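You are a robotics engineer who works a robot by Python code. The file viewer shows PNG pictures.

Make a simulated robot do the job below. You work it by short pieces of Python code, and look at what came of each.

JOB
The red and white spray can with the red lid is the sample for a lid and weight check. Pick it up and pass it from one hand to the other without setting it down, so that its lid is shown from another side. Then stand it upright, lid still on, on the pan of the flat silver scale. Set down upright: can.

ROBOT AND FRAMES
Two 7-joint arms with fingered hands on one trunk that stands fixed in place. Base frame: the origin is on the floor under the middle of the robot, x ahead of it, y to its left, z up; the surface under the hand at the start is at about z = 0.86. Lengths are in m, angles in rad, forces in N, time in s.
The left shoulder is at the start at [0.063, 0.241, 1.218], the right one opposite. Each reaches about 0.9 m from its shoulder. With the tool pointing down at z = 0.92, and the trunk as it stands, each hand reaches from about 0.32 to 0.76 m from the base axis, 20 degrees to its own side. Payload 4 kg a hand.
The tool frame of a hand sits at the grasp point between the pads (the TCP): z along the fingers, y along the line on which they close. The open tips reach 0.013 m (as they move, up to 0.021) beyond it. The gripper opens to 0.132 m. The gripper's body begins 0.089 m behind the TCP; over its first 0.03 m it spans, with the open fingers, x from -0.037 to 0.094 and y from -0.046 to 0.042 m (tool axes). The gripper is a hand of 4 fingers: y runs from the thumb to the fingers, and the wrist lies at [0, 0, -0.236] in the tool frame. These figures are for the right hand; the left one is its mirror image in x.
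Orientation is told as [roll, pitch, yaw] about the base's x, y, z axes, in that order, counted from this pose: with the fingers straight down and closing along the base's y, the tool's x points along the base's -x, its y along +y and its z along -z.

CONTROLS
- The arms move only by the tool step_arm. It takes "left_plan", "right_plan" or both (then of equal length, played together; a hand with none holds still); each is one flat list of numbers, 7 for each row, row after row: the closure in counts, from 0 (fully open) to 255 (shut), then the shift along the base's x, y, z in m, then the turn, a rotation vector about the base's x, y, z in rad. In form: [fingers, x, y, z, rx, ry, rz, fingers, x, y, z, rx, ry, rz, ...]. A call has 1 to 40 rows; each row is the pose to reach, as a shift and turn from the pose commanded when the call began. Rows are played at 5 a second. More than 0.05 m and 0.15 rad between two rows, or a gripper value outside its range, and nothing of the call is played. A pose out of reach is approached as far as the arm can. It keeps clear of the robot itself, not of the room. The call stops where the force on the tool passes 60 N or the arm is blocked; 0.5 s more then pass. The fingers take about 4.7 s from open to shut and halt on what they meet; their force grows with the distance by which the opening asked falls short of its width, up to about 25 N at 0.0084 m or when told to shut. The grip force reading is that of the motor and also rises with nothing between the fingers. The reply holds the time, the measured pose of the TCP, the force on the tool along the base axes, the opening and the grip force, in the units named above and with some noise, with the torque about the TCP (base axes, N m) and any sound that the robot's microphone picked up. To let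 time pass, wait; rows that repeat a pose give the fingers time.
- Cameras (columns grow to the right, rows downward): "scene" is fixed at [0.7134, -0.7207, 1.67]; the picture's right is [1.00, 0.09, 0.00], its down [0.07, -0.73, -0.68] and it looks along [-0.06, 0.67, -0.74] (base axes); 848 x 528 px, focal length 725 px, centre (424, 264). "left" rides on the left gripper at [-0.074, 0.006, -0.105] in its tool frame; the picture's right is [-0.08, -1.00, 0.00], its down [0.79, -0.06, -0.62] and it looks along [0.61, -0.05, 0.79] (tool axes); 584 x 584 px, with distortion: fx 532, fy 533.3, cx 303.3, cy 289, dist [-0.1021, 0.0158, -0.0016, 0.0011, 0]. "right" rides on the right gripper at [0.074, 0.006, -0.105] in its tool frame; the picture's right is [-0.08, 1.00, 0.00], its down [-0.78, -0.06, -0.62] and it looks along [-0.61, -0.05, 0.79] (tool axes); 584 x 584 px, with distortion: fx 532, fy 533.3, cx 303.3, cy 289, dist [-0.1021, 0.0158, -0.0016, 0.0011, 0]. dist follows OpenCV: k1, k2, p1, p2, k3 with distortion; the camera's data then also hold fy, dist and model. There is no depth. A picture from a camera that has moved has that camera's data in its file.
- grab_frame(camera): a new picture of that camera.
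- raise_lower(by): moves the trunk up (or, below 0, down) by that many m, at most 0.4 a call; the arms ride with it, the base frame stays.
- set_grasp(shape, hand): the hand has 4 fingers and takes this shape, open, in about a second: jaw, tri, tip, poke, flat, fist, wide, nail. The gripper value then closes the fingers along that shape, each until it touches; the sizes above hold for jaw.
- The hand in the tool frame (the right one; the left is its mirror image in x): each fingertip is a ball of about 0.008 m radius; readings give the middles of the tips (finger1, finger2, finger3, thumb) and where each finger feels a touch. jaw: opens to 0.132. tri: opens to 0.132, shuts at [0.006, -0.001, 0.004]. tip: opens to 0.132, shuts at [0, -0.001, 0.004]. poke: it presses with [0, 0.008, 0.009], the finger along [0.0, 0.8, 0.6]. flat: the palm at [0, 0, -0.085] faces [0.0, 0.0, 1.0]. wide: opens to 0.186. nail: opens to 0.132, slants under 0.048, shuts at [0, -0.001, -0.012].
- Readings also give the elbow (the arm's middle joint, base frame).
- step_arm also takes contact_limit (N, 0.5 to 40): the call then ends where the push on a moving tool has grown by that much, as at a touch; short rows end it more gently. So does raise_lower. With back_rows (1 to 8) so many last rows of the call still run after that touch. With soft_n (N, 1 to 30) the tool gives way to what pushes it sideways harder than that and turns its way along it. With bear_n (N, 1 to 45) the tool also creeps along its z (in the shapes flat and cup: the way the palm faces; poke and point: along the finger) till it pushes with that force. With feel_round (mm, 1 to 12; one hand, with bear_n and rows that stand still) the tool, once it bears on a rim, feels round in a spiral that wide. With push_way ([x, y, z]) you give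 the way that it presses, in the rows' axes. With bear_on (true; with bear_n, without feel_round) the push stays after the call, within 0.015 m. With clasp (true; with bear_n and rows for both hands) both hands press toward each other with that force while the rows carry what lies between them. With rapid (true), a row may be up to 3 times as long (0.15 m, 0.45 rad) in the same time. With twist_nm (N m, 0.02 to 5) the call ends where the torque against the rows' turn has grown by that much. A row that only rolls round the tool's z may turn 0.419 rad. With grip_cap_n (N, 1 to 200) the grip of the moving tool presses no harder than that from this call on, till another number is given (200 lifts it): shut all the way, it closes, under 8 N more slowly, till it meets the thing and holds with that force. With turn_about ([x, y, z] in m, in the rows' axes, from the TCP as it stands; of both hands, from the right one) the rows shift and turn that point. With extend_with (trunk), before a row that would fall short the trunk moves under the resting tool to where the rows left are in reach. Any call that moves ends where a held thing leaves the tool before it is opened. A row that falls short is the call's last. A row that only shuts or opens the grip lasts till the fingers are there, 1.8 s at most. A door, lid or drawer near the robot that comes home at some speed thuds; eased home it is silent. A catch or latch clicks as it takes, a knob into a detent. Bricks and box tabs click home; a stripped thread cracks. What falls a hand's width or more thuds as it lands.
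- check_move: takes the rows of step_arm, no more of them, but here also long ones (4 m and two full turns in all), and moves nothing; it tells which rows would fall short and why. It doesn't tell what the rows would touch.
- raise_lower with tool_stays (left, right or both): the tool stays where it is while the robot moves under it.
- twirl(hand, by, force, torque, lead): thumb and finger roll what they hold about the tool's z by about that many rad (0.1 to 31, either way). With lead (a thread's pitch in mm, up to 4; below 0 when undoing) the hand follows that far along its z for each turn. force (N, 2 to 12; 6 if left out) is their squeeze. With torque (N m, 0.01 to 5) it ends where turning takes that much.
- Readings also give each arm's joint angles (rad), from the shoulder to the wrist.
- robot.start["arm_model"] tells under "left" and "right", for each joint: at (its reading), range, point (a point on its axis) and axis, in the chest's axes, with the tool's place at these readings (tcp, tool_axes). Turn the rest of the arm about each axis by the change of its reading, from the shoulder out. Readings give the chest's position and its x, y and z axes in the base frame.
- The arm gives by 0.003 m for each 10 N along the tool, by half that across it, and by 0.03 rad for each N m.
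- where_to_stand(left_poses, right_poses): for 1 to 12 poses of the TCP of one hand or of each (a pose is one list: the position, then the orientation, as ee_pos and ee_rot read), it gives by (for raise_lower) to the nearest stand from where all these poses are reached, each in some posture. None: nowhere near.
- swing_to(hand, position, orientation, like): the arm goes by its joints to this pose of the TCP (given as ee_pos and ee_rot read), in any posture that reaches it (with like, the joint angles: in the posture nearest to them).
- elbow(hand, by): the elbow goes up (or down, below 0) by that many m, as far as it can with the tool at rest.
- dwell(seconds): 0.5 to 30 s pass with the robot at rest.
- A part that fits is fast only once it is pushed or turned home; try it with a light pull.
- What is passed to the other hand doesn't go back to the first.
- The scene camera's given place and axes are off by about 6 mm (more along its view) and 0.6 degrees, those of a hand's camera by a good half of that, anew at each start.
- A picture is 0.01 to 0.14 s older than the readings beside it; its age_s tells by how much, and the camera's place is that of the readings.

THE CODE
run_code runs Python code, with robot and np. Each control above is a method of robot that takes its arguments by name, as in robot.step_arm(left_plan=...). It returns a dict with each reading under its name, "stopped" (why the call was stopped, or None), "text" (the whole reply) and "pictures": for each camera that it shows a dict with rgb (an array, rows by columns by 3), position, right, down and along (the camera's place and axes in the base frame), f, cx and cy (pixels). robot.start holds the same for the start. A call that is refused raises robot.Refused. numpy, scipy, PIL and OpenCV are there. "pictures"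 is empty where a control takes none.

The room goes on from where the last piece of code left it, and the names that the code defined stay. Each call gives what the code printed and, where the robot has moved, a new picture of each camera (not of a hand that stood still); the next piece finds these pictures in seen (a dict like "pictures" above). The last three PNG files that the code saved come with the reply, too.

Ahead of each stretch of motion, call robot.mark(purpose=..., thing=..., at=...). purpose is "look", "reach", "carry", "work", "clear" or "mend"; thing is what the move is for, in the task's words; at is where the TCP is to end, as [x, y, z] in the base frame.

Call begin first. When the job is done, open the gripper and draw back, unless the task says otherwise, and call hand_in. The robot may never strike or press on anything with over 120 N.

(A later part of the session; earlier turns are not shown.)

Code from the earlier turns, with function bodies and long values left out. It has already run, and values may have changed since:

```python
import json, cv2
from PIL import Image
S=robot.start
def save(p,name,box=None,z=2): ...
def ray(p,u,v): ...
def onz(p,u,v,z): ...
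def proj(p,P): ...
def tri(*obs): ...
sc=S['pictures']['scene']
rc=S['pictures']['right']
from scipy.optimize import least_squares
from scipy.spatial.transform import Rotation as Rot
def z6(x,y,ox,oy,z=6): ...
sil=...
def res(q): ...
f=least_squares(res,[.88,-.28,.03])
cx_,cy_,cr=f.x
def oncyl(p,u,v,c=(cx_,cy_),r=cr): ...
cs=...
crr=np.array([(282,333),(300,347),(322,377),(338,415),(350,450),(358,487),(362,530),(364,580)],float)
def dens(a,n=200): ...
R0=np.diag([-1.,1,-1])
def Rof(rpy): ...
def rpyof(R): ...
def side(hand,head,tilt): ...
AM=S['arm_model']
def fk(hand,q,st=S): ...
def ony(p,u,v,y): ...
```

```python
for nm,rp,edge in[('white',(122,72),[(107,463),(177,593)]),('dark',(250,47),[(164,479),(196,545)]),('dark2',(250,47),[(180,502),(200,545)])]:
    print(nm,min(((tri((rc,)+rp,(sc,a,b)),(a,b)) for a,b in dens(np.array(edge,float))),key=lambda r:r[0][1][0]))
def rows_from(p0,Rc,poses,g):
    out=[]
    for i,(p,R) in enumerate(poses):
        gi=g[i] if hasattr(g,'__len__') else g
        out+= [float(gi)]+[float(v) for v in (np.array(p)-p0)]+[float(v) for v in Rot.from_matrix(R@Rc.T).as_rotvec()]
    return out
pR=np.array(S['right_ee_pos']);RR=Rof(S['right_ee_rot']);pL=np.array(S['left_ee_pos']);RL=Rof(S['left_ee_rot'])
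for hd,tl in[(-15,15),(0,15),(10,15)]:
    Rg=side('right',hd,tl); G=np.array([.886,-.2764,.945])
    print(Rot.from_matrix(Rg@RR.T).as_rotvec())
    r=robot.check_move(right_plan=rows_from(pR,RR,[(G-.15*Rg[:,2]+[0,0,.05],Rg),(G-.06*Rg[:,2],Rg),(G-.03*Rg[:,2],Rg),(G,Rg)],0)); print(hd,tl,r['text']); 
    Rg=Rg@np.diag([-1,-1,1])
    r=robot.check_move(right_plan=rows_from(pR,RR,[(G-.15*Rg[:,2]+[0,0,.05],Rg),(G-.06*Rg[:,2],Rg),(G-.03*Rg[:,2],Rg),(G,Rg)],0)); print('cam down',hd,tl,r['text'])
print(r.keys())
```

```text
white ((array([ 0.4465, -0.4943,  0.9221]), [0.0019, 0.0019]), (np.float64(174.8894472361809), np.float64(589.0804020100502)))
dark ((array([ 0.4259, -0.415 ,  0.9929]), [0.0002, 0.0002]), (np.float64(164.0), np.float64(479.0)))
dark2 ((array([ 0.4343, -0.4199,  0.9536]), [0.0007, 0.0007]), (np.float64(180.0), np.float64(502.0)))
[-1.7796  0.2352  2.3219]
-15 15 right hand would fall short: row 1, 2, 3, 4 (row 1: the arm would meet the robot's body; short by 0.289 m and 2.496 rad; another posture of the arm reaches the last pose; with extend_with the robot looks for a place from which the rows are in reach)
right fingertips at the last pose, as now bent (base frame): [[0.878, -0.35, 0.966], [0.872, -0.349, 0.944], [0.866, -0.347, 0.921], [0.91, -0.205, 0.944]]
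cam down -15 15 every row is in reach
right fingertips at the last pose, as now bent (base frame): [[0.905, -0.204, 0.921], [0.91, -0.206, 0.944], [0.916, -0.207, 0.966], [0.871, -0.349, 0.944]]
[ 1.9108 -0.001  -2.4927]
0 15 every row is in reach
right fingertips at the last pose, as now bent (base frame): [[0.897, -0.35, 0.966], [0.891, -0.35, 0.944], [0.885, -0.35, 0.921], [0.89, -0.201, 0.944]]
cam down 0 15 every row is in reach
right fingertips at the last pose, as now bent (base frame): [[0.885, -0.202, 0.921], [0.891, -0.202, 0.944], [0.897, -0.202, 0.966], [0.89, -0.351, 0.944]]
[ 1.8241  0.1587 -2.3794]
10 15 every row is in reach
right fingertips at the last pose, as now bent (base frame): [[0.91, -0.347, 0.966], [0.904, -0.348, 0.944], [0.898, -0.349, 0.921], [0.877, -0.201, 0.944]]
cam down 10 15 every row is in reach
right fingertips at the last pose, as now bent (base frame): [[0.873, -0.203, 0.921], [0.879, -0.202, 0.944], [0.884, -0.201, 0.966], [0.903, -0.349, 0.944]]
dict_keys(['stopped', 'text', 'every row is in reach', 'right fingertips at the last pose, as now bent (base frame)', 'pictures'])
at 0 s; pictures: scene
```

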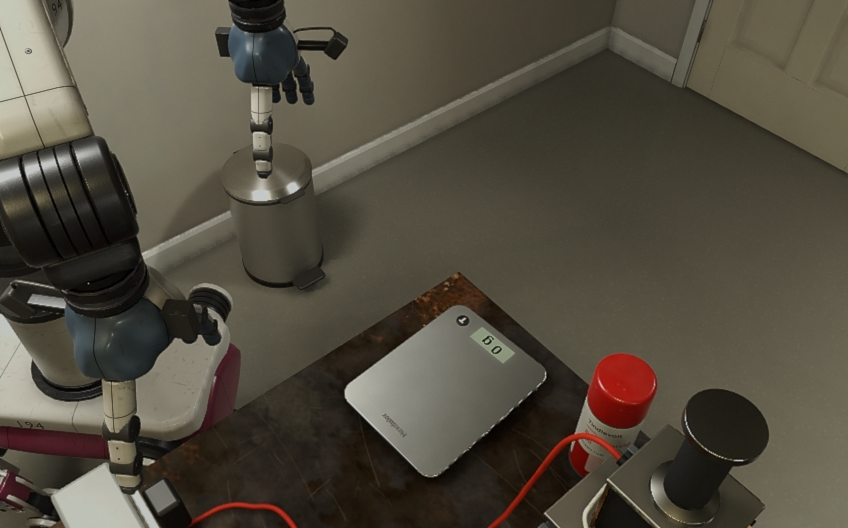

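```python
from scipy.spatial.distance import cdist
def hand_pts(hand,w):
    P=[]
    def seg(a,b,r,n=8):
        for t in np.linspace(0,1,n): P.append(list(np.array(a)*(1-t)+np.array(b)*t)+[r])
    yt=w/2+.008
    for x in(-.023,0,.023):
        seg((x,.035,-.085),(x,yt,-.035),.011);seg((x,yt,-.035),(x,yt,.013),.009)
    seg((0,-.036,-.09),(0,-yt-.002,-.04),.012);seg((0,-yt-.002,-.04),(0,-yt-.002,.012),.0105)
    def box(lo,hi,n=7):
        for x in np.linspace(lo[0],hi[0],n):
            for y in np.linspace(lo[1],hi[1],n):
                for z in np.linspace(lo[2],hi[2],4): P.append([x,y,z,0.001])
    box((-.04,-.046,-.15),(.04,.046,-.085)); box((.06,-.016,-.14),(.097,.028,-.089),4); box((-.056,-.02,-.15),(-.04,.02,-.11),3)
    seg((0,0,-.16),(0,0,-.2),.043,3); P.append([0,0,-.236,.068])
    P=np.array(P)
    if hand=='left': P[:,0]*=-1
    return P
def world(hand,w,p,R):
    P=hand_pts(hand,w); return P[:,:3]@R.T+p,P[:,3]
def gap(A,B):
    D=cdist(A[0],B[0])-A[1][:,None]-B[1][None]; i,j=np.unravel_index(D.argmin(),D.shape); return D.min(),i,j
for d in(85,95,105,115):
  for tr,tl in[(15,15),(15,12),(20,15)]:
    out=[]
    for wr,wl in[(.066,.098),(.066,.066),(.098,.066)]:
        g,i,j=gap(world('right',wr,np.array([0,0,.092]),side('right',d/2,tr)),world('left',wl,np.array([0,0,.048]),side('left',-d/2,tl)))
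        out.append(round(g,4))
    print(d,tr,tl,out)
def ease(n,a=.25):
    t=(np.arange(n*20)+.5)/(n*20); v=np.minimum(1,np.minimum(t,1-t)/a); v=np.sin(v*np.pi/2)
    s=np.cumsum(v)/v.sum(); return s[19::20]
ZT=0.855
Rg=side('right',-15,15); G=np.array([.886,-.2764,ZT+.091]); PRE=G-.10*Rg[:,2]
rv=Rot.from_matrix(Rg@RR.T).as_rotvec(); a=np.linalg.norm(rv); rv=rv/a*(a-2*np.pi) if rv[2]>0 else rv
path1=[]
for s in ease(29,.2):
    R=Rot.from_rotvec(rv*s).as_matrix()@RR
    p_lin=pR+(PRE-pR)*s
    w=(pR-.236*RR[:,2])*(1-s)+(PRE-.236*Rg[:,2])*s
    p=.65*p_lin+.35*(w+.236*R[:,2])+np.array([0,0,.02])*np.sin(np.pi*s)
    path1.append((p,R))
for p,R in path1[::3]:
    A=world('right',.12,p,R); print(p,p-.236*R[:,2],'low',round((A[0][:,2]-A[1]).min(),3),'gapL',round(gap(A,world('left',.132,pL,RL))[0],3))
H=np.array([.61,-.10,.97])  # can's base at the handover
Rhr=side('right',48,15); Rhl=side('left',-52,15)
rest=[(G,Rg),(G+[-.015,.005,.05],Rg),(np.array([.76,-.2,1.05]),side('right',10,15)),(H+[0,0,.091],Rhr),(H+[0,0,.091]-.12*Rhr[:,2],Rhr)]
print(robot.check_move(right_plan=rows_from(pR,RR,path1+rest,60))['text'])
Rpl=side('left',-32,15); PL=np.array([.685,-.212,.875+.048])
print(robot.check_move(left_plan=rows_from(pL,RL,[(H+[0,0,.048]-.12*Rhl[:,2],Rhl),(H+[0,0,.048],Rhl),(PL+[0,0,.04],Rpl),(PL,Rpl),(PL-.12*Rpl[:,2],Rpl)],60))['text'])
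```

```text
85 15 15 [np.float64(0.0107), np.float64(0.0029), np.float64(-0.0012)]
85 15 12 [np.float64(0.0119), np.float64(0.0039), np.float64(-0.0001)]
85 20 15 [np.float64(0.011), np.float64(0.0031), np.float64(-0.0027)]
95 15 15 [np.float64(0.0168), np.float64(0.0098), np.float64(0.0047)]
95 15 12 [np.float64(0.0179), np.float64(0.0105), np.float64(0.0067)]
95 20 15 [np.float64(0.0171), np.float64(0.01), np.float64(0.0039)]
105 15 15 [np.float64(0.0199), np.float64(0.0129), np.float64(0.0057)]
105 15 12 [np.float64(0.0217), np.float64(0.0135), np.float64(0.0068)]
105 20 15 [np.float64(0.0202), np.float64(0.0149), np.float64(0.0062)]
115 15 15 [np.float64(0.0192), np.float64(0.0058), np.float64(0.0067)]
115 15 12 [np.float64(0.0197), np.float64(0.0065), np.float64(0.008)]
115 20 15 [np.float64(0.0198), np.float64(0.0079), np.float64(0.0072)]
[ 0.4523 -0.3925  1.1051] [ 0.4521 -0.3951  1.3411] low 1.082 gapL 0.237
[ 0.4748 -0.3684  1.0964] [ 0.4661 -0.4054  1.3293] low 1.063 gapL 0.212
[ 0.5154 -0.3323  1.0854] [ 0.4802 -0.4171  1.3028] low 1.037 gapL 0.19
[ 0.5613 -0.301   1.0765] [ 0.4864 -0.4187  1.2668] low 1.017 gapL 0.191
[ 0.6094 -0.2772  1.0675] [ 0.4887 -0.4063  1.2239] low 1.003 gapL 0.176
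[ 0.6571 -0.2616  1.0563] [ 0.4918 -0.3788  1.1773] low 0.993 gapL 0.177
[ 0.7018 -0.2535  1.0408] [ 0.5003 -0.3373  1.1307] low 0.986 gapL 0.188
[ 0.7415 -0.251   1.0195] [ 0.5182 -0.2854  1.0877] low 0.979 gapL 0.15
[ 0.7742 -0.2512  0.9929] [ 0.5468 -0.2297  1.0522] low 0.963 gapL 0.111
[ 0.7915 -0.2514  0.9734] [ 0.5706 -0.1949  1.0342] low 0.94 gapL 0.1
right hand would fall short: row 26, 32 (row 26: the arm is stretched; short by 0.008 m and 4.032 rad; another posture of the arm reaches the last pose; with extend_with the robot looks for a place from which the rows are in reach)
right fingertips at the last pose, as now bent (base frame): [[0.595, -0.227, 1.113], [0.591, -0.232, 1.091], [0.587, -0.236, 1.068], [0.48, -0.133, 1.091]]
every row is in reach
left fingertips at the last pose, as now bent (base frame): [[0.635, -0.093, 0.975], [0.63, -0.09, 0.953], [0.625, -0.087, 0.931], [0.55, -0.216, 0.953]]
at 0 s; pictures: scene
```

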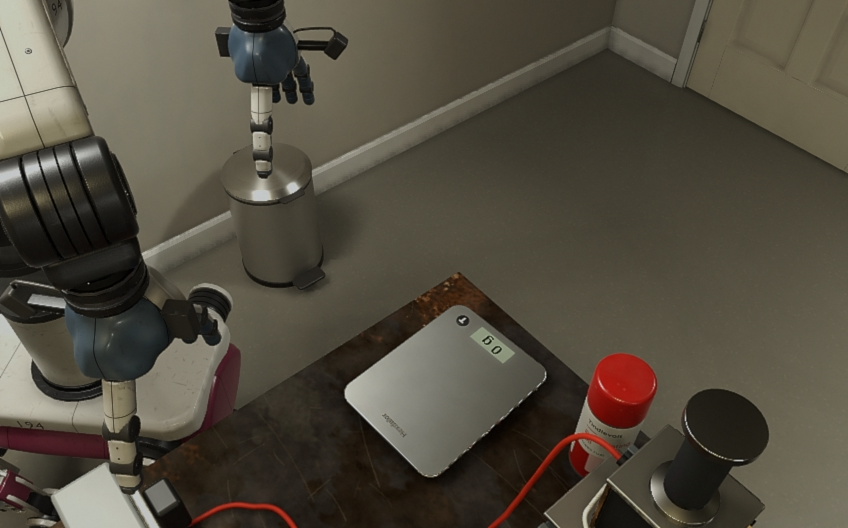

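```python
def rows_from(p0,Rc,poses,g):
    out=[];prev=np.zeros(3)
    for i,(p,R) in enumerate(poses):
        gi=g[i] if hasattr(g,'__len__') else g
        v=Rot.from_matrix(R@Rc.T).as_rotvec(); a=np.linalg.norm(v)
        if a>1e-6:
            v2=v/a*(a-2*np.pi)
            if np.linalg.norm(v2-prev)<np.linalg.norm(v-prev): v=v2
        prev=v
        out+= [float(gi)]+[float(x) for x in (np.array(p)-p0)]+[float(x) for x in v]
    return out
def steps(rows):
    A=np.vstack([np.zeros(7),np.array(rows).reshape(-1,7)]); d=np.diff(A,axis=0)
    return np.linalg.norm(d[:,1:4],axis=1).max(),np.linalg.norm(d[:,4:],axis=1).max()
print(robot.check_move(right_plan=rows_from(pR,RR,path1+rest,60))['text'])
print(steps(rows_from(pR,RR,path1,60)))
def ik(hand,q,p,R,st=S):
    q=np.array(q,float)
    for it in range(30):
        a,B,_=fk(hand,q,st); e=np.r_[p-a,Rot.from_matrix(R@B.T).as_rotvec()*.3]
        if np.linalg.norm(e)<1e-4: break
        J=np.zeros((6,7))
        for i in range(7):
            d=q.copy();d[i]+=1e-4;a2,B2,_=fk(hand,d,st);J[:,i]=np.r_[a2-a,Rot.from_matrix(B2@B.T).as_rotvec()*.3]/1e-4
        q+=J.T@np.linalg.solve(J@J.T+1e-4*np.eye(6),e); rg=np.array(AM[hand]['range']); q=np.clip(q,rg[:,0],rg[:,1])
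    return q,np.linalg.norm(e)
def lerp(A,B,s):
    v=Rot.from_matrix(B[1]@A[1].T).as_rotvec(); return (A[0]+(B[0]-A[0])*s,Rot.from_rotvec(v*s).as_matrix()@A[1])
q=S['right_joint angles']; seq=list(path1)
for B in rest:
    A=seq[-1]; seq+=[lerp(A,B,s) for s in(1/3,2/3,1)]
for i,(p,R) in enumerate(seq):
    q,e=ik('right',q,p,R)
    if i%3==1: print(i,q.round(2),round(e,4),fk('right',q)[2][3])
```

```text
every row is in reach
right fingertips at the last pose, as now bent (base frame): [[0.595, -0.227, 1.113], [0.591, -0.232, 1.091], [0.587, -0.236, 1.068], [0.48, -0.133, 1.091]]
(np.float64(0.018949771920438337), np.float64(0.1350970724485133))
1 [ 2.56 -0.27 -0.77  1.88 -2.39  1.08  0.63] 0.0 [ 0.2805 -0.17    1.4769]
4 [ 2.52 -0.2  -0.74  1.82 -2.25  1.17  0.83] 0.0 [ 0.2935 -0.192   1.4706]
7 [ 2.48 -0.13 -0.68  1.79 -2.03  1.2   1.07] 0.0 [ 0.3058 -0.217   1.4625]
10 [ 2.44 -0.06 -0.59  1.79 -1.77  1.15  1.25] 0.0 [ 0.3156 -0.2383  1.4536]
13 [ 2.4   0.   -0.47  1.82 -1.46  1.05  1.35] 0.0 [ 0.3257 -0.2565  1.4418]
16 [ 2.34  0.05 -0.33  1.83 -1.06  0.96  1.36] 0.0 [ 0.3399 -0.2683  1.4226]
19 [ 2.24  0.05 -0.19  1.79 -0.61  0.93  1.35] 0.0 [ 0.3595 -0.2643  1.3933]
22 [ 2.12  0.01 -0.07  1.68 -0.15  0.92  1.35] 0.0 [ 0.3791 -0.246   1.3563]
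25 [ 2.   -0.05  0.03  1.5   0.27  0.89  1.34] 0.0 [ 0.393  -0.2249  1.3168]
28 [ 1.94 -0.07  0.06  1.4   0.46  0.87  1.32] 0.0001 [ 0.3974 -0.2168  1.298 ]
31 [ 1.63 -0.04  0.01  0.72  0.61  0.52  1.1 ] 0.0 [ 0.406  -0.2285  1.1913]
34 [ 1.83 -0.04  0.02  0.99  0.56  0.59  1.16] 0.0 [ 0.4048 -0.2259  1.2591]
37 [ 2.19  0.1   0.1   1.69 -0.21  0.83  1.53] 0.0 [ 0.3666 -0.2715  1.3793]
40 [ 2.32  0.28  0.12  2.   -1.05  0.94  1.66] 0.0001 [ 0.3355 -0.3322  1.4095]
43 [ 2.56  0.46 -0.15  2.24 -1.3   1.    1.67] 0.0 [ 0.2681 -0.397   1.4485]
at 0 s; pictures: scene
```

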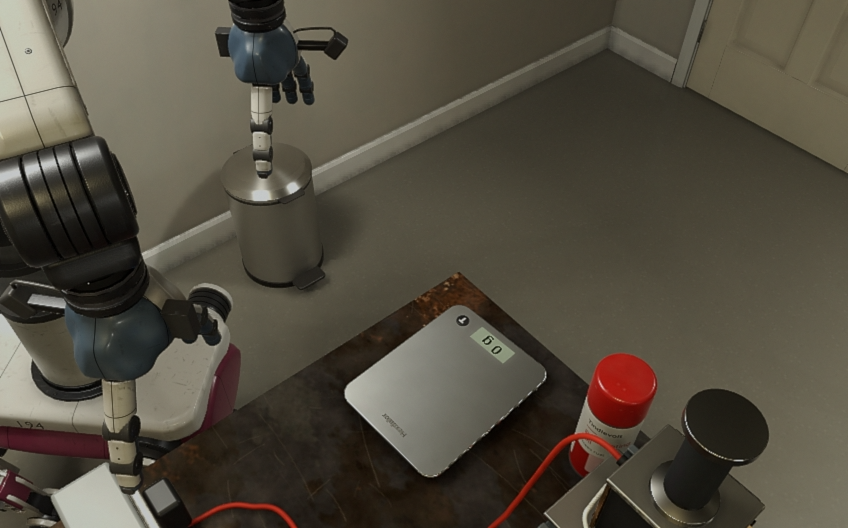

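```python
CMD={'right':(pR,RR),'left':(pL,RL)}
def go(right=None,left=None,gr=0,gl=0,check=False,**kw):
    a={}
    if right: a['right_plan']=rows_from(*CMD['right'],right,gr)
    if left: a['left_plan']=rows_from(*CMD['left'],left,gl)
    if check:
        print([steps(v) for v in a.values()]); print(robot.check_move(**a)['text']); return
    r=robot.step_arm(**a,**kw)
    for h,pl in(('right',right),('left',left)):
        if pl: CMD[h]=pl[-1] if not r['stopped'] else (np.array(r[h+'_ee_pos']),Rof(r[h+'_ee_rot']))
    print(r['text']); return r
robot.mark(purpose='reach',thing='red and white spray can',at=[float(v) for v in G])
r1=go(right=path1,gr=np.linspace(0,58,len(path1)).round())
print(PRE,rpyof(Rg))
```

```text
t: 6.3
left_ee_pos: [0.4602, 0.0112, 1.098]
left_ee_rot: [0.001, 0.001, -0.001]
left_force: [0.2, 0.4, -0.4]
left_ft_torque: [0.01, 0.03, 0.01]
left_grip_width: 0.132
left_grip_force: 0.1
left_shape: jaw
left_fingertips: [[-0.0226, 0.0749, 0.0051], [0.0004, 0.0731, 0.0058], [0.0227, 0.0738, 0.0054], [-0.0001, -0.0754, 0.0037]]
left_joint angles: [2.279, 0.237, 1.122, 1.738, 2.187, 1.257, -0.318]
left_elbow: [0.3385, 0.2947, 1.4156]
right_ee_pos: [0.7924, -0.2507, 0.9723]
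right_ee_rot: [-0.007, 1.312, 2.87]
right_force: [-0.2, -0.4, 0.3]
right_ft_torque: [-0.01, -0.01, -0.01]
right_grip_width: 0.1024
right_grip_force: 0.0
right_shape: jaw
right_fingertips: [[0.0232, 0.0595, 0.0068], [-0.0008, 0.0592, 0.0064], [-0.023, 0.0595, 0.0059], [-0.0003, -0.0618, 0.0043]]
right_joint angles: [1.943, -0.073, 0.058, 1.4, 0.461, 0.869, 1.325]
right_elbow: [0.3966, -0.2123, 1.2991]
right joints allow a turn about the tool's z of: [3.491, -0.698]
trunk travel left (down, up): [-0.231, 0.12]
chest position: [0.0427, -0.0002, 1.2207]
chest axes: [[0.9987, 0.0, -0.0509], [0.0, 1.0, -0.0001], [0.0509, 0.0001, 0.9987]]
[ 0.7927 -0.2514  0.9719] [0.     1.309  2.8798]
at 6 s; pictures: scene, right
```

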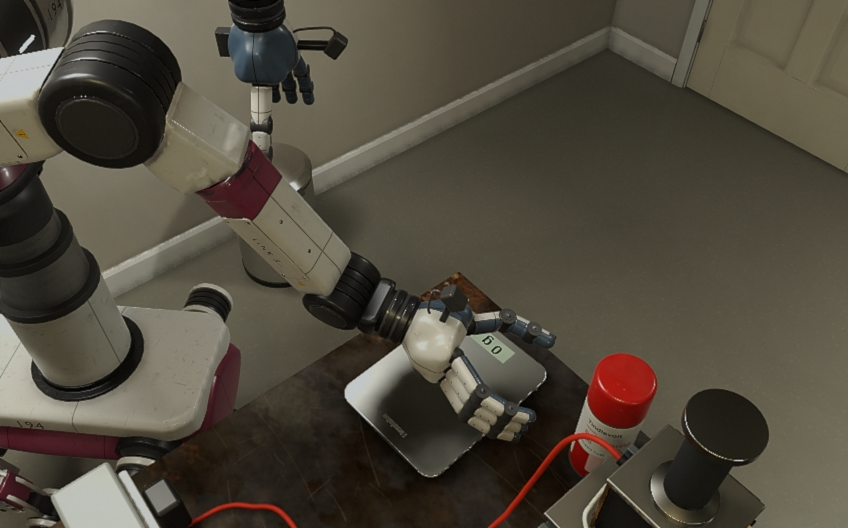

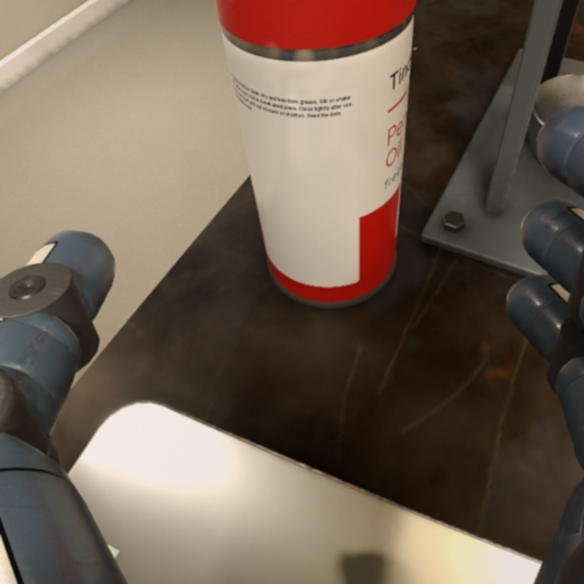

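```python
r2=seen['right']; s2=seen['scene']
def overlay(p,name,base,axis=(0,0,1),hs=(0,.127,.175),r=.033,z=2,box=None,extra=None):
    im=cv2.resize(np.asarray(p['rgb']).astype(np.uint8),None,fx=z,fy=z,interpolation=cv2.INTER_CUBIC)
    ax=np.array(axis,float);ax/=np.linalg.norm(ax);e1=np.cross(ax,[1,0,0]);e1/=np.linalg.norm(e1);e2=np.cross(ax,e1)
    th=np.linspace(0,2*np.pi,60)
    for h in hs:
        P=np.array(base)+h*ax+r*(np.outer(np.cos(th),e1)+np.outer(np.sin(th),e2))
        for u,v in proj(p,P):
            if abs(u)<3000 and abs(v)<3000: cv2.circle(im,(int((u+.5)*z),int((v+.5)*z)),1,(0,255,0),-1)
    if extra is not None:
        for u,v in proj(p,extra): cv2.circle(im,(int((u+.5)*z),int((v+.5)*z)),3,(255,255,0),-1)
    if box: im=im[box[1]*z:box[3]*z,box[0]*z:box[2]*z]
    Image.fromarray(im).save(name)
sil+= [(r2,223,50),(r2,250,177),(r2,265,250),(r2,413,40),(r2,404,150),(r2,397,240)]
f=least_squares(res,[.88,-.28,.03]);print(f.x,f.fun)
print('base',oncyl(r2,332,308,f.x[:2],f.x[2]),'seam',oncyl(r2,315,61,f.x[:2],f.x[2]),oncyl(r2,315,51,f.x[:2],f.x[2]))
print('label corner',tri((r2,360,218),(rc,)+z6(425,445,380,400)),tri((r2,360,282),(rc,)+z6(380,241,380,400)))
print('fixture corner',tri((r2,421,236),(rc,399,447)),'post',tri((r2,494,212),(rc,362,453)))
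tips=np.array(r1['right_fingertips'])@Rof(r1['right_ee_rot']).T+r1['right_ee_pos']
overlay(r2,'a.png',[*f.x[:2],ZT],extra=tips); overlay(s2,'b.png',[*f.x[:2],ZT],z=4,box=(380,260,700,500),extra=tips)
```

```text
[ 0.8821 -0.2808  0.0324] [-0.0029 -0.003  -0.0043  0.004   0.0035  0.0031 -0.0012 -0.0013 -0.0022
  0.0023  0.0027 -0.0026 -0.0032 -0.0034  0.0026  0.0027  0.0031]
base [ 0.8503 -0.2744  0.8647] seam [ 0.8505 -0.2737  0.9894] [ 0.8504 -0.2739  0.9925]
label corner (array([ 0.8453, -0.2849,  0.9211]), [0.0034, 0.0034]) (array([ 0.8457, -0.285 ,  0.8803]), [0.0036, 0.0036])
fixture corner (array([ 0.8714, -0.3274,  0.8682]), [0.0035, 0.0035]) post (array([ 0.8709, -0.3673,  0.8729]), [0.0026, 0.0026])
at 6 s; pictures: a.png, b.png
```

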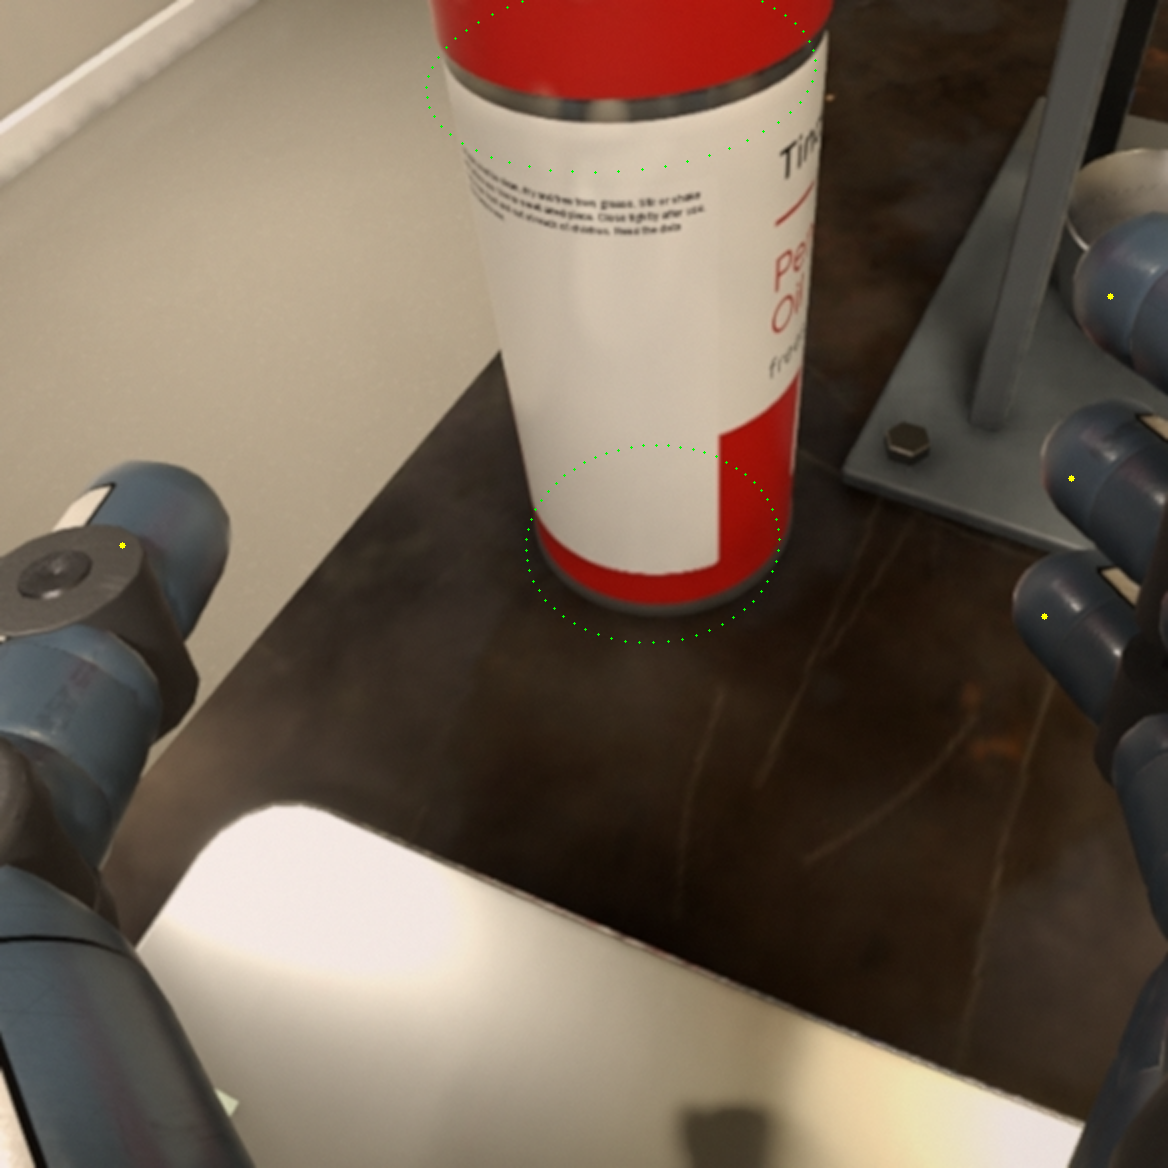

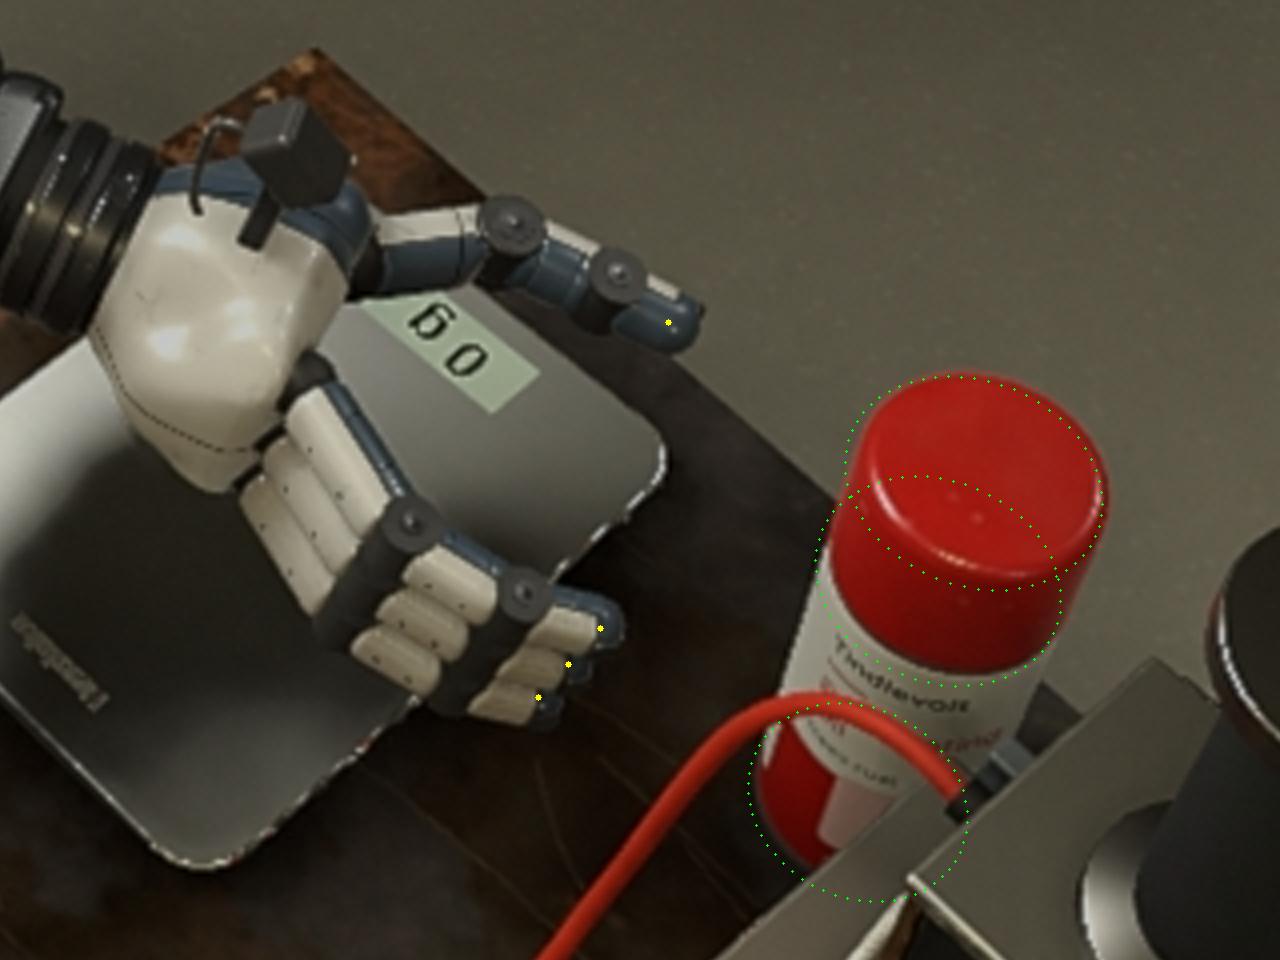

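```python
def corr(p,e):
    B=np.c_[p['right'],p['down'],p['along']]; B2=B@Rot.from_rotvec(e[3:]).as_matrix(); q=dict(p)
    q['position']=np.array(p['position'])+B@e[:3]; q['right'],q['down'],q['along']=B2.T; return q
def z4(x,y): return z6(x,y,380,260,4)
feat=[[(r2,360,218),(rc,)+z6(425,445,380,400)],[(r2,359,280),(rc,)+z6(380,241,380,400)],[(r2,421,235),(rc,399,447)],
      [(sc,404,435),(rc,467,292)]]
known=[(s2,)+z4(672,322)+(tips[3],),(s2,)+z4(594,620)+(tips[0],),(r2,76,267,tips[3]),(r2,572,141,tips[0]),(r2,552,232,tips[1]),(r2,534,303,tips[2])]
rings=[(r2,332,308,0),(rc,)+z6(390,168,380,400)+(0,),(r2,315,50,1),(rc,)+z6(530,866,380,400)+(1,),(sc,)+z6(440,578,540,330)+(1,),(sc,)+z6(225,865,540,330)+(0,)]
def BA(x):
    er,es=x[:6],x[6:12]; c=x[12:14]; r=x[14]; zs=x[15:17]; F=x[17:].reshape(-1,3)
    cam=lambda p:corr(p,er if 'dist' in p else es)
    out=list(er/np.r_[[.002]*3,[.005]*3])+list(es/np.r_[.004,.004,.007,[.007]*3])
    for p,u,v in sil:
        o,d=ray(cam(p),u,v); n=np.array([-d[1],d[0]]);n/=np.linalg.norm(n); dist=np.linalg.norm(np.r_[c,.93]-o)
        out.append((abs((c-o[:2])@n)-r)/dist*p['f']/1.5)
    for P,ob in zip(F,feat):
        for p,u,v in ob: out+=list((proj(cam(p),P)[0]-[u,v])/1.5)
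    for p,u,v,P in known: out+=list((proj(cam(p),P)[0]-[u,v])/(8 if 'dist' in p else 2))
    for p,u,v,k in rings:
        P=onz(cam(p),u,v,zs[k]); out.append((np.linalg.norm(P[:2]-c)-r)/.0015)
    return out
x0=np.r_[np.zeros(12),.884,-.279,.033,.86,.99,np.concatenate([tri(*o)[0] for o in feat])]
b=least_squares(BA,x0,x_scale=.001); print(b.x[:17],b.cost); print(np.round(b.fun,1))
eR,eS=b.x[:6],b.x[6:12]
cs_=corr(sc,eS); cr_=corr(rc,eR)
print('scale',b.x[-3:],tri((cs_,430,477),(cr_,403,327)),tri((cs_,547,375),(corr(r2,eR),135,403)))
```

```text
[-0.0025  0.0011  0.0007 -0.003  -0.0021  0.002   0.0002  0.0008  0.0001
 -0.0006 -0.0003 -0.003   0.8845 -0.2815  0.0329  0.8599  0.9895] 3.8965867649004156
[-1.3  0.5  0.4 -0.6 -0.4  0.4  0.   0.2  0.  -0.1 -0.  -0.4  0.2  0.
 -0.8  0.1 -0.3 -0.4  0.1  0.1 -0.3 -0.   0.2  0.5 -0.2 -0.2 -0.1 -0.2
  0.3  0.  -0.   0.1 -0.1 -0.   0.  -0.1  0.1  0.  -0.   0.  -0.  -0.
  0.1  0.1  0.  -0.5 -0.3  0.5  0.6 -0.7 -0.  -0.5 -0.1 -0.6  0.  -0.1
 -0.1  0.5 -0.4 -0.5  0.5 -0.2  0.5]
scale [ 0.65   -0.2845  0.8805] (array([ 0.686 , -0.334 ,  0.8776]), [0.0, 0.0]) (array([ 0.8251, -0.1769,  0.874 ]), [0.0006, 0.0006])
at 6 s; pictures: none, as the robot has not moved
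```

```python
CAN=np.array([.8845,-.2815,.860]); hR=.093
G=CAN+[0,0,hR]+.001*Rg[:,1]-.003*Rg[:,2]
robot.mark(purpose='reach',thing='red and white spray can',at=[float(v) for v in G])
d=G-PRE; along=Rg[:,2]*(d@Rg[:,2]); lat=d-along
pl=[(PRE+along*s+lat*min(1,s*2),Rg) for s in ease(9,.35)]
r=go(right=pl,gr=[68,78,85,85,85,85,85,85,85])
```

```text
t: 8.5
left_ee_pos: [0.4603, 0.0111, 1.098]
left_ee_rot: [0.001, 0.001, -0.001]
left_force: [-0.1, -0.3, 0.2]
left_ft_torque: [0.02, -0.01, 0.01]
left_grip_width: 0.132
left_grip_force: 0.0
left_shape: jaw
left_fingertips: [[-0.0226, 0.0749, 0.0051], [0.0004, 0.0731, 0.0058], [0.0227, 0.0738, 0.0054], [-0.0001, -0.0754, 0.0037]]
left_joint angles: [2.279, 0.237, 1.122, 1.738, 2.187, 1.257, -0.318]
left_elbow: [0.3385, 0.2947, 1.4156]
right_ee_pos: [0.8824, -0.2817, 0.9545]
right_ee_rot: [-0.002, 1.311, 2.877]
right_force: [0.1, 1.0, 0.5]
right_ft_torque: [-0.02, 0.0, 0.03]
right_grip_width: 0.0878
right_grip_force: 0.1
right_shape: jaw
right_fingertips: [[0.0237, 0.052, 0.0045], [-0.0003, 0.052, 0.0055], [-0.0235, 0.0522, 0.006], [-0.0005, -0.0539, 0.0029]]
right_joint angles: [1.674, -0.024, 0.021, 0.792, 0.567, 0.548, 1.129]
right_elbow: [0.4048, -0.2329, 1.2051]
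right joints allow a turn about the tool's z of: [3.491, -1.745]
trunk travel left (down, up): [-0.231, 0.12]
chest position: [0.0428, -0.0003, 1.2206]
chest axes: [[0.9987, 0.0, -0.0511], [0.0, 1.0, 0.0], [0.0511, 0.0, 0.9987]]
at 9 s; pictures: scene, right
```

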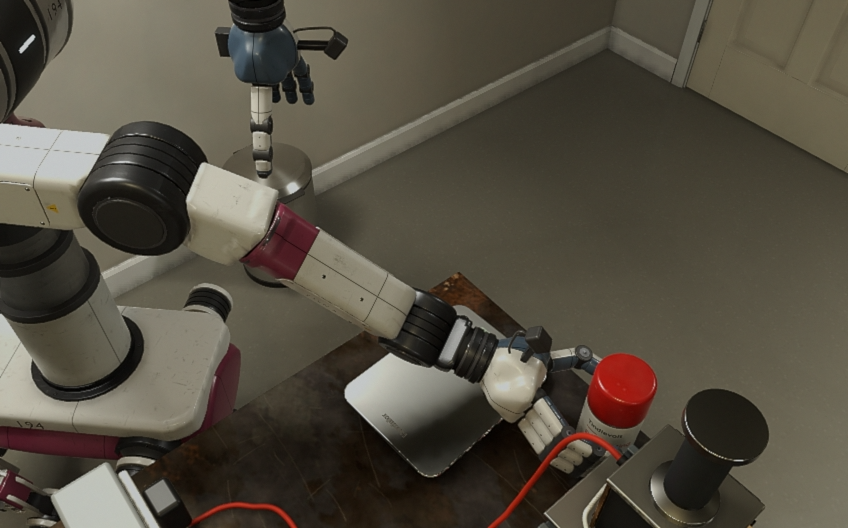

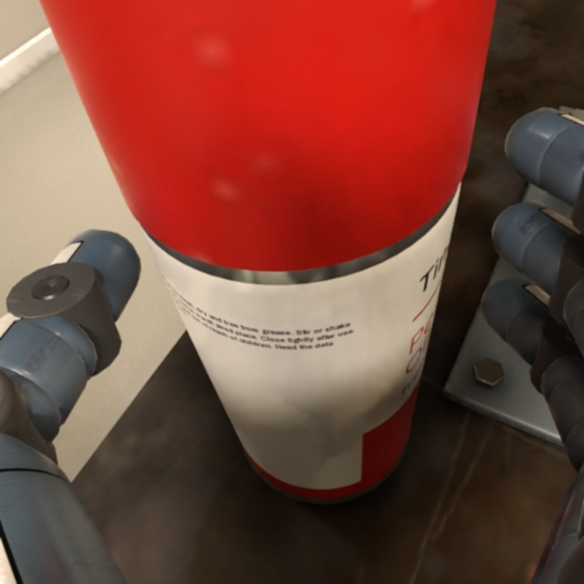

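```python
r3=seen['right']; st3=r
def tipsW(r,h): return np.array(r[h+'_fingertips'])@Rof(r[h+'_ee_rot']).T+r[h+'_ee_pos']
overlay(corr(r3,eR),'a.png',CAN,hs=(0,.1295),extra=tipsW(r,'right'))
hd=np.array([np.cos(np.radians(-15)),np.sin(np.radians(-15)),0])
print((tipsW(r,'right')-CAN)@np.c_[hd,Rg[:,1],[0,0,1]])
```

```text
[[ 0.0084  0.0528  0.1162]
 [ 0.0032  0.0527  0.0928]
 [-0.0023  0.0529  0.0702]
 [ 0.0007 -0.0532  0.0933]]
at 9 s; pictures: a.png
```

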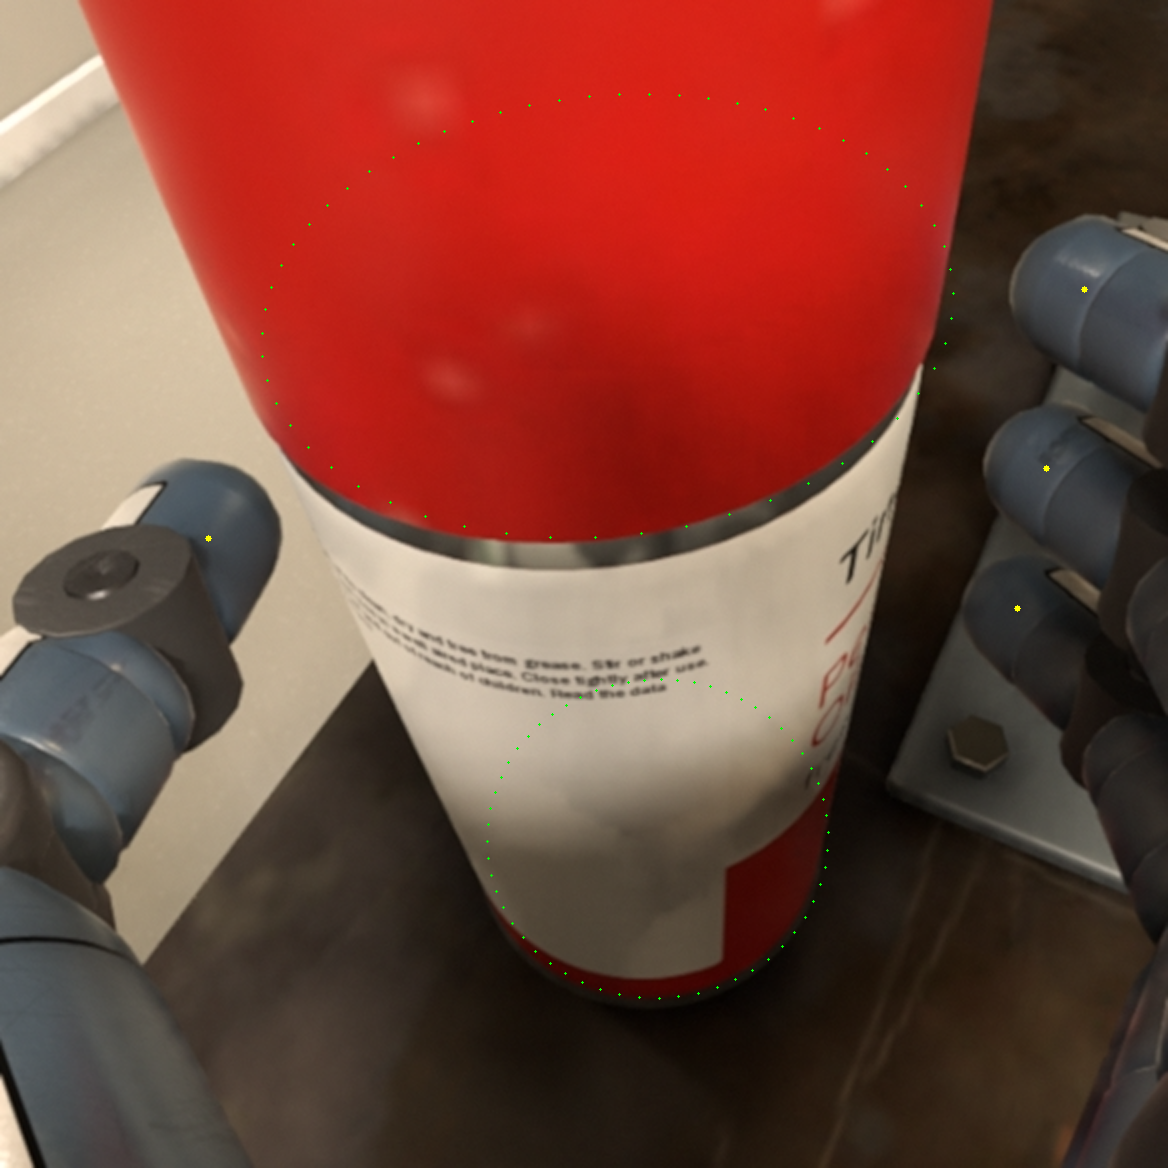

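```python
r=go(right=[CMD['right']]*2,gr=165); st4=r
overlay(corr(r['pictures']['right'],eR),'a.png',CAN,hs=(0,.1295),extra=tipsW(r,'right'))
```

```text
t: 9.8
left_ee_pos: [0.4604, 0.011, 1.0978]
left_ee_rot: [0.001, 0.001, -0.001]
left_force: [-0.1, -0.7, -0.4]
left_mean force: [0.1, 0.02, -0.19]
left_ft_torque: [0.01, -0.01, 0.0]
left_grip_width: 0.132
left_grip_force: 0.1
left_shape: jaw
left_fingertips: [[-0.0226, 0.0749, 0.0051], [0.0004, 0.0731, 0.0058], [0.0227, 0.0738, 0.0054], [-0.0001, -0.0754, 0.0037]]
left_joint angles: [2.279, 0.237, 1.122, 1.738, 2.187, 1.257, -0.318]
left_elbow: [0.3411, 0.2953, 1.4169]
right_ee_pos: [0.8825, -0.2815, 0.954]
right_ee_rot: [-0.002, 1.311, 2.877]
right_force: [-0.1, -0.9, 0.0]
right_mean force: [-0.05, 0.2, 0.1]
right_ft_torque: [-0.02, 0.03, -0.01]
right_grip_width: 0.0585
right_grip_force: 24.7
right_shape: jaw
right_fingertips: [[0.0242, 0.0339, 0.0058], [0.0008, 0.0359, 0.0044], [-0.023, 0.0354, 0.0051], [0.0002, -0.0412, 0.0031]]
right_touch: [[0.0226, 0.029, 0.0039], [0.0003, 0.0301, 0.0038], [-0.0226, 0.0302, 0.0066], [0.0001, -0.035, 0.0033]]
right_joint angles: [1.674, -0.024, 0.021, 0.791, 0.571, 0.546, 1.127]
right_elbow: [0.4048, -0.2329, 1.2051]
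right joints allow a turn about the tool's z of: [3.491, -1.745]
trunk travel left (down, up): [-0.231, 0.12]
chest position: [0.0429, -0.0004, 1.2206]
chest axes: [[0.9987, 0.0, -0.0512], [0.0, 1.0, 0.0001], [0.0512, -0.0001, 0.9987]]
Traceback (most recent call last):
  File "code13", line 3, in <module>
    overlay(corr(r['pictures']['right'],eR),'a.png',CAN,hs=(0,.1295),extra=tipsW(r,'right'))
                 ~~~~~~~~~~~~~^^^^^^^^^
KeyError: 'right'
at 10 s; pictures: scene, right
```

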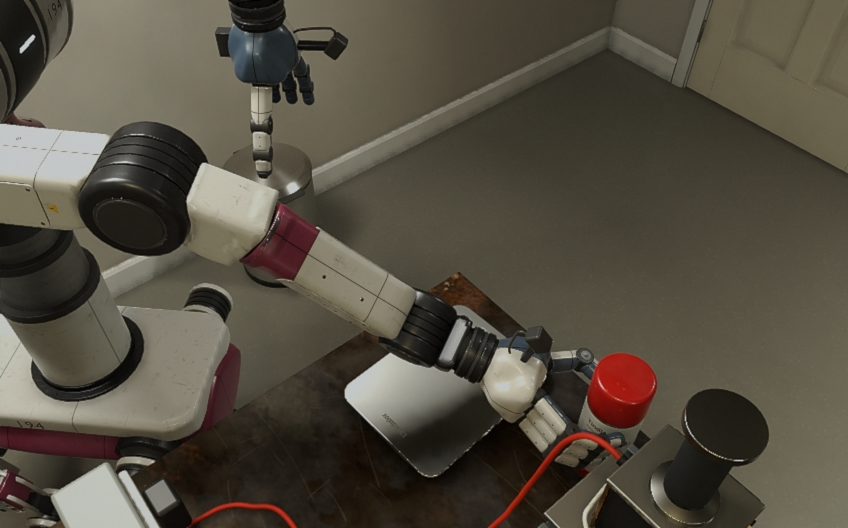

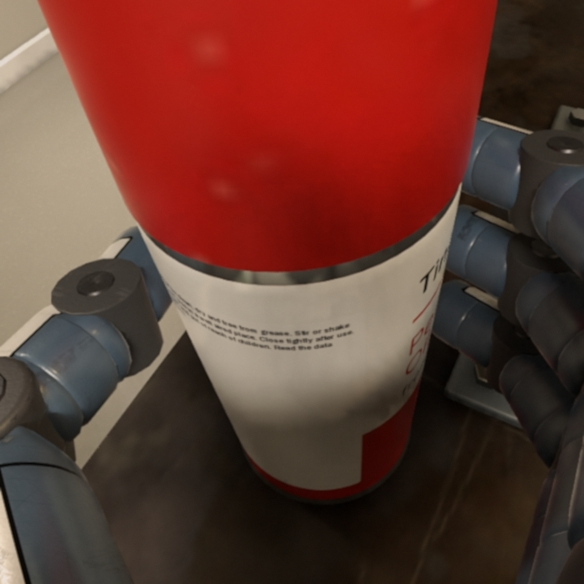

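```python
r4=seen['right']
def intool(p,u,v,st,h,x):
    o,d=ray(p,u,v);R=Rof(st[h+'_ee_rot']);o=R.T@(o-st[h+'_ee_pos']);d=R.T@d;return o+d*(x-o[0])/d[0]
for n,(x,y),xx in[('th1',(512,222),.011),('th2',(618,272),.01),('f1',(410,522),.033),('f2',(523,592),.032)]: print(n,intool(corr(s2,eS),*z4(x,y),r1,'right',xx))
print('closed',intool(corr(r4,eR),94,284,st4,'right',.01),intool(corr(r4,eR),563,146,st4,'right',.032))
def hand_pts(hand,w):
    P=[]
    def seg(a,b,r,n=6):
        for t in np.linspace(0,1,n): P.append(list(np.array(a)*(1-t)+np.array(b)*t)+[r])
    yt=w/2+.008
    for x in(-.023,0,.023):
        seg((x,.03,-.085),(x,yt+.006,-.042),.0105);seg((x,yt+.006,-.042),(x,yt+.004,-.014),.0095);seg((x,yt+.004,-.014),(x,yt,.005),.0085)
    seg((0,-.032,-.09),(0,-yt-.007,-.042),.012);seg((0,-yt-.007,-.042),(0,-yt-.006,-.014),.0115);seg((0,-yt-.006,-.014),(0,-yt-.002,.004),.0098)
    def box(lo,hi,n=7):
        for x in np.linspace(lo[0],hi[0],n):
            for y in np.linspace(lo[1],hi[1],n):
                for z in np.linspace(lo[2],hi[2],4): P.append([x,y,z,0.001])
    box((-.038,-.046,-.15),(.038,.043,-.086)); box((.06,-.016,-.14),(.097,.028,-.089),4); box((-.056,-.02,-.15),(-.04,.02,-.11),3)
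    seg((0,0,-.16),(0,0,-.2),.043,3); P.append([0,0,-.236,.062])
    P=np.array(P)
    if hand=='left': P[:,0]*=-1
    return P
for d in(95,105,115,125):
    out=[]
    for wr,wl in[(.06,.092),(.06,.06),(.088,.06)]:
        a,b_=side('right',d/2,15),side('left',-d/2,15)
        out.append(round(min(gap(world('right',wr,np.array([0,0,.093])-(.003+(k if wr>.07 else 0))*a[:,2],a),world('left',wl,np.array([0,0,.05])-(.003+(k if wl>.07 else 0))*b_[:,2],b_))[0] for k in np.arange(0,.1,.01)),4))
    print(d,out)
H=np.array([.62,-.11,.965]); Rhr=side('right',53,15); Rhl=side('left',-57,15)
canR=Rg.T@(CAN-.001*Rg[:,1]-G)   # can base in right tool frame
HR=H-Rhr@canR; hL=.05
HL=H+[0,0,hL]+.002*Rhl[:,1]-.003*Rhl[:,2]; PREL=HL-.10*Rhl[:,2]
def bez(P,s):
    P=[np.array(p,float) for p in P]
    while len(P)>1: P=[a+(b-a)*s for a,b in zip(P,P[1:])]
    return P[0]
sm=lambda t:(lambda u:u*u*(3-2*u))(np.clip(t,0,1))
N=24; ss=ease(N,.3)
pr=[(bez([G,G+[-.005,.003,.10],HR+[.13,-.09,0],HR],s),side('right',-15+68*sm((s-.1)/.9),15)) for s in ss]
pl=[lerp((pL,RL),(PREL,Rhl),s) for s in ss]
pl=[(p+np.array([0,.035,0])*np.sin(np.pi*s),R) for (p,R),s in zip(pl,ss)]
obst=np.vstack([np.linspace([.873,-.367,.86],[.873,-.367,1.07],30),np.linspace([.777,-.385,.93],[.804,-.381,1.034],15),np.linspace([.804,-.381,1.034],[.82,-.42,1.13],15),np.linspace([.875,-.355,1.07],[.79,-.445,1.07],15)])
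for i in range(0,N,2):
    A=world('right',.06,*pr[i]); print(i,pr[i][0]+pr[i][1]@canR,'hands',round(gap(A,world('left',.11,*pl[i]))[0],3),'fixture',round(gap(A,(obst,np.full(len(obst),.007)))[0],3))
go(right=pr,left=pl,gr=165,gl=75,check=True)
q=st4['left_joint angles']
for i,(p,R) in enumerate(pl):
    q,e=ik('left',q,p,R)
    if i%3==2: print(i,q.round(2),round(e,4),fk('left',q)[2][3])
Rpl=side('left',-35,15); PL=np.array([.686,-.214,.879+hL])
for B in[(HL,Rhl),lerp((HL,Rhl),(PL,Rpl),.5),(PL,Rpl)]:
    q,e=ik('left',q,*B);print(q.round(2),round(e,4),fk('left',q)[2][3])
```

```text
th1 [ 0.011  -0.0613 -0.0507]
th2 [ 0.01   -0.0619 -0.0161]
f1 [ 0.033   0.0618 -0.0507]
f2 [ 0.032   0.0657 -0.0165]
closed [ 0.01   -0.0466 -0.0177] [ 0.032   0.0474 -0.0147]
95 [np.float64(0.0189), np.float64(0.016), np.float64(0.0089)]
105 [np.float64(0.02), np.float64(0.0158), np.float64(0.0101)]
115 [np.float64(0.0208), np.float64(0.0155), np.float64(0.0107)]
125 [np.float64(0.0213), np.float64(0.0152), np.float64(0.0103)]
0 [ 0.8847 -0.2805  0.8617] hands 0.202 fixture 0.031
2 [ 0.8831 -0.2795  0.8744] hands 0.197 fixture 0.032
4 [ 0.8767 -0.2757  0.8947] hands 0.186 fixture 0.035
6 [ 0.8628 -0.2671  0.9157] hands 0.178 fixture 0.045
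8 [ 0.8418 -0.254   0.9326] hands 0.178 fixture 0.055
10 [ 0.8151 -0.2372  0.9452] hands 0.19 fixture 0.077
12 [ 0.7836 -0.2173  0.954 ] hands 0.207 fixture 0.098
14 [ 0.7481 -0.1947  0.9597] hands 0.214 fixture 0.125
16 [ 0.7097 -0.17    0.963 ] hands 0.173 fixture 0.158
18 [ 0.6711 -0.1446  0.9645] hands 0.123 fixture 0.196
20 [ 0.6397 -0.1235  0.965 ] hands 0.079 fixture 0.229
22 [ 0.6223 -0.1116  0.965 ] hands 0.055 fixture 0.249
[(np.float64(0.023337592024948443), np.float64(0.10499069610453088)), (np.float64(0.009105064421032195), np.float64(0.08521241902917653))]
every row is in reach
left fingertips at the last pose, as now bent (base frame): [[0.635, 0.006, 1.063], [0.632, 0.011, 1.041], [0.629, 0.016, 1.018], [0.506, -0.069, 1.041]]
right fingertips at the last pose, as now bent (base frame): [[0.654, -0.125, 1.08], [0.652, -0.131, 1.057], [0.648, -0.136, 1.035], [0.589, -0.086, 1.058]]
2 [ 2.29  0.27  1.11  1.79  2.12  1.19 -0.33] 0.0 [0.3371 0.3066 1.4174]
5 [ 2.31  0.36  1.08  1.94  1.94  1.02 -0.34] 0.0 [0.3276 0.3378 1.4176]
8 [ 2.32  0.46  1.02  2.08  1.65  0.81 -0.3 ] 0.0 [0.3181 0.3712 1.4108]
11 [ 2.27  0.55  0.96  2.18  1.25  0.64 -0.19] 0.0 [0.3167 0.3993 1.3904]
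14 [ 2.11  0.65  0.99  2.2   0.78  0.57 -0.08] 0.0 [0.3257 0.4289 1.3389]
17 [ 1.86  0.73  1.11  2.16  0.37  0.49 -0.06] 0.0 [0.3326 0.4492 1.2701]
20 [ 1.61  0.75  1.27  2.06  0.05  0.36 -0.07] 0.0 [0.333  0.4544 1.2076]
23 [ 1.51  0.75  1.35  2.01 -0.07  0.29 -0.07] 0.0001 [0.3313 0.4535 1.1813]
[ 1.44  0.47  1.39  1.7  -0.07  0.27 -0.05] 0.0 [0.3767 0.369  1.1573]
[ 1.3   0.24  1.46  1.49 -0.14  0.49 -0.05] 0.0 [0.3847 0.2933 1.108 ]
[ 1.17 -0.04  1.52  1.13 -0.25  0.6  -0.  ] 0.0 [0.3697 0.1969 1.069 ]
at 10 s; pictures: scene
```

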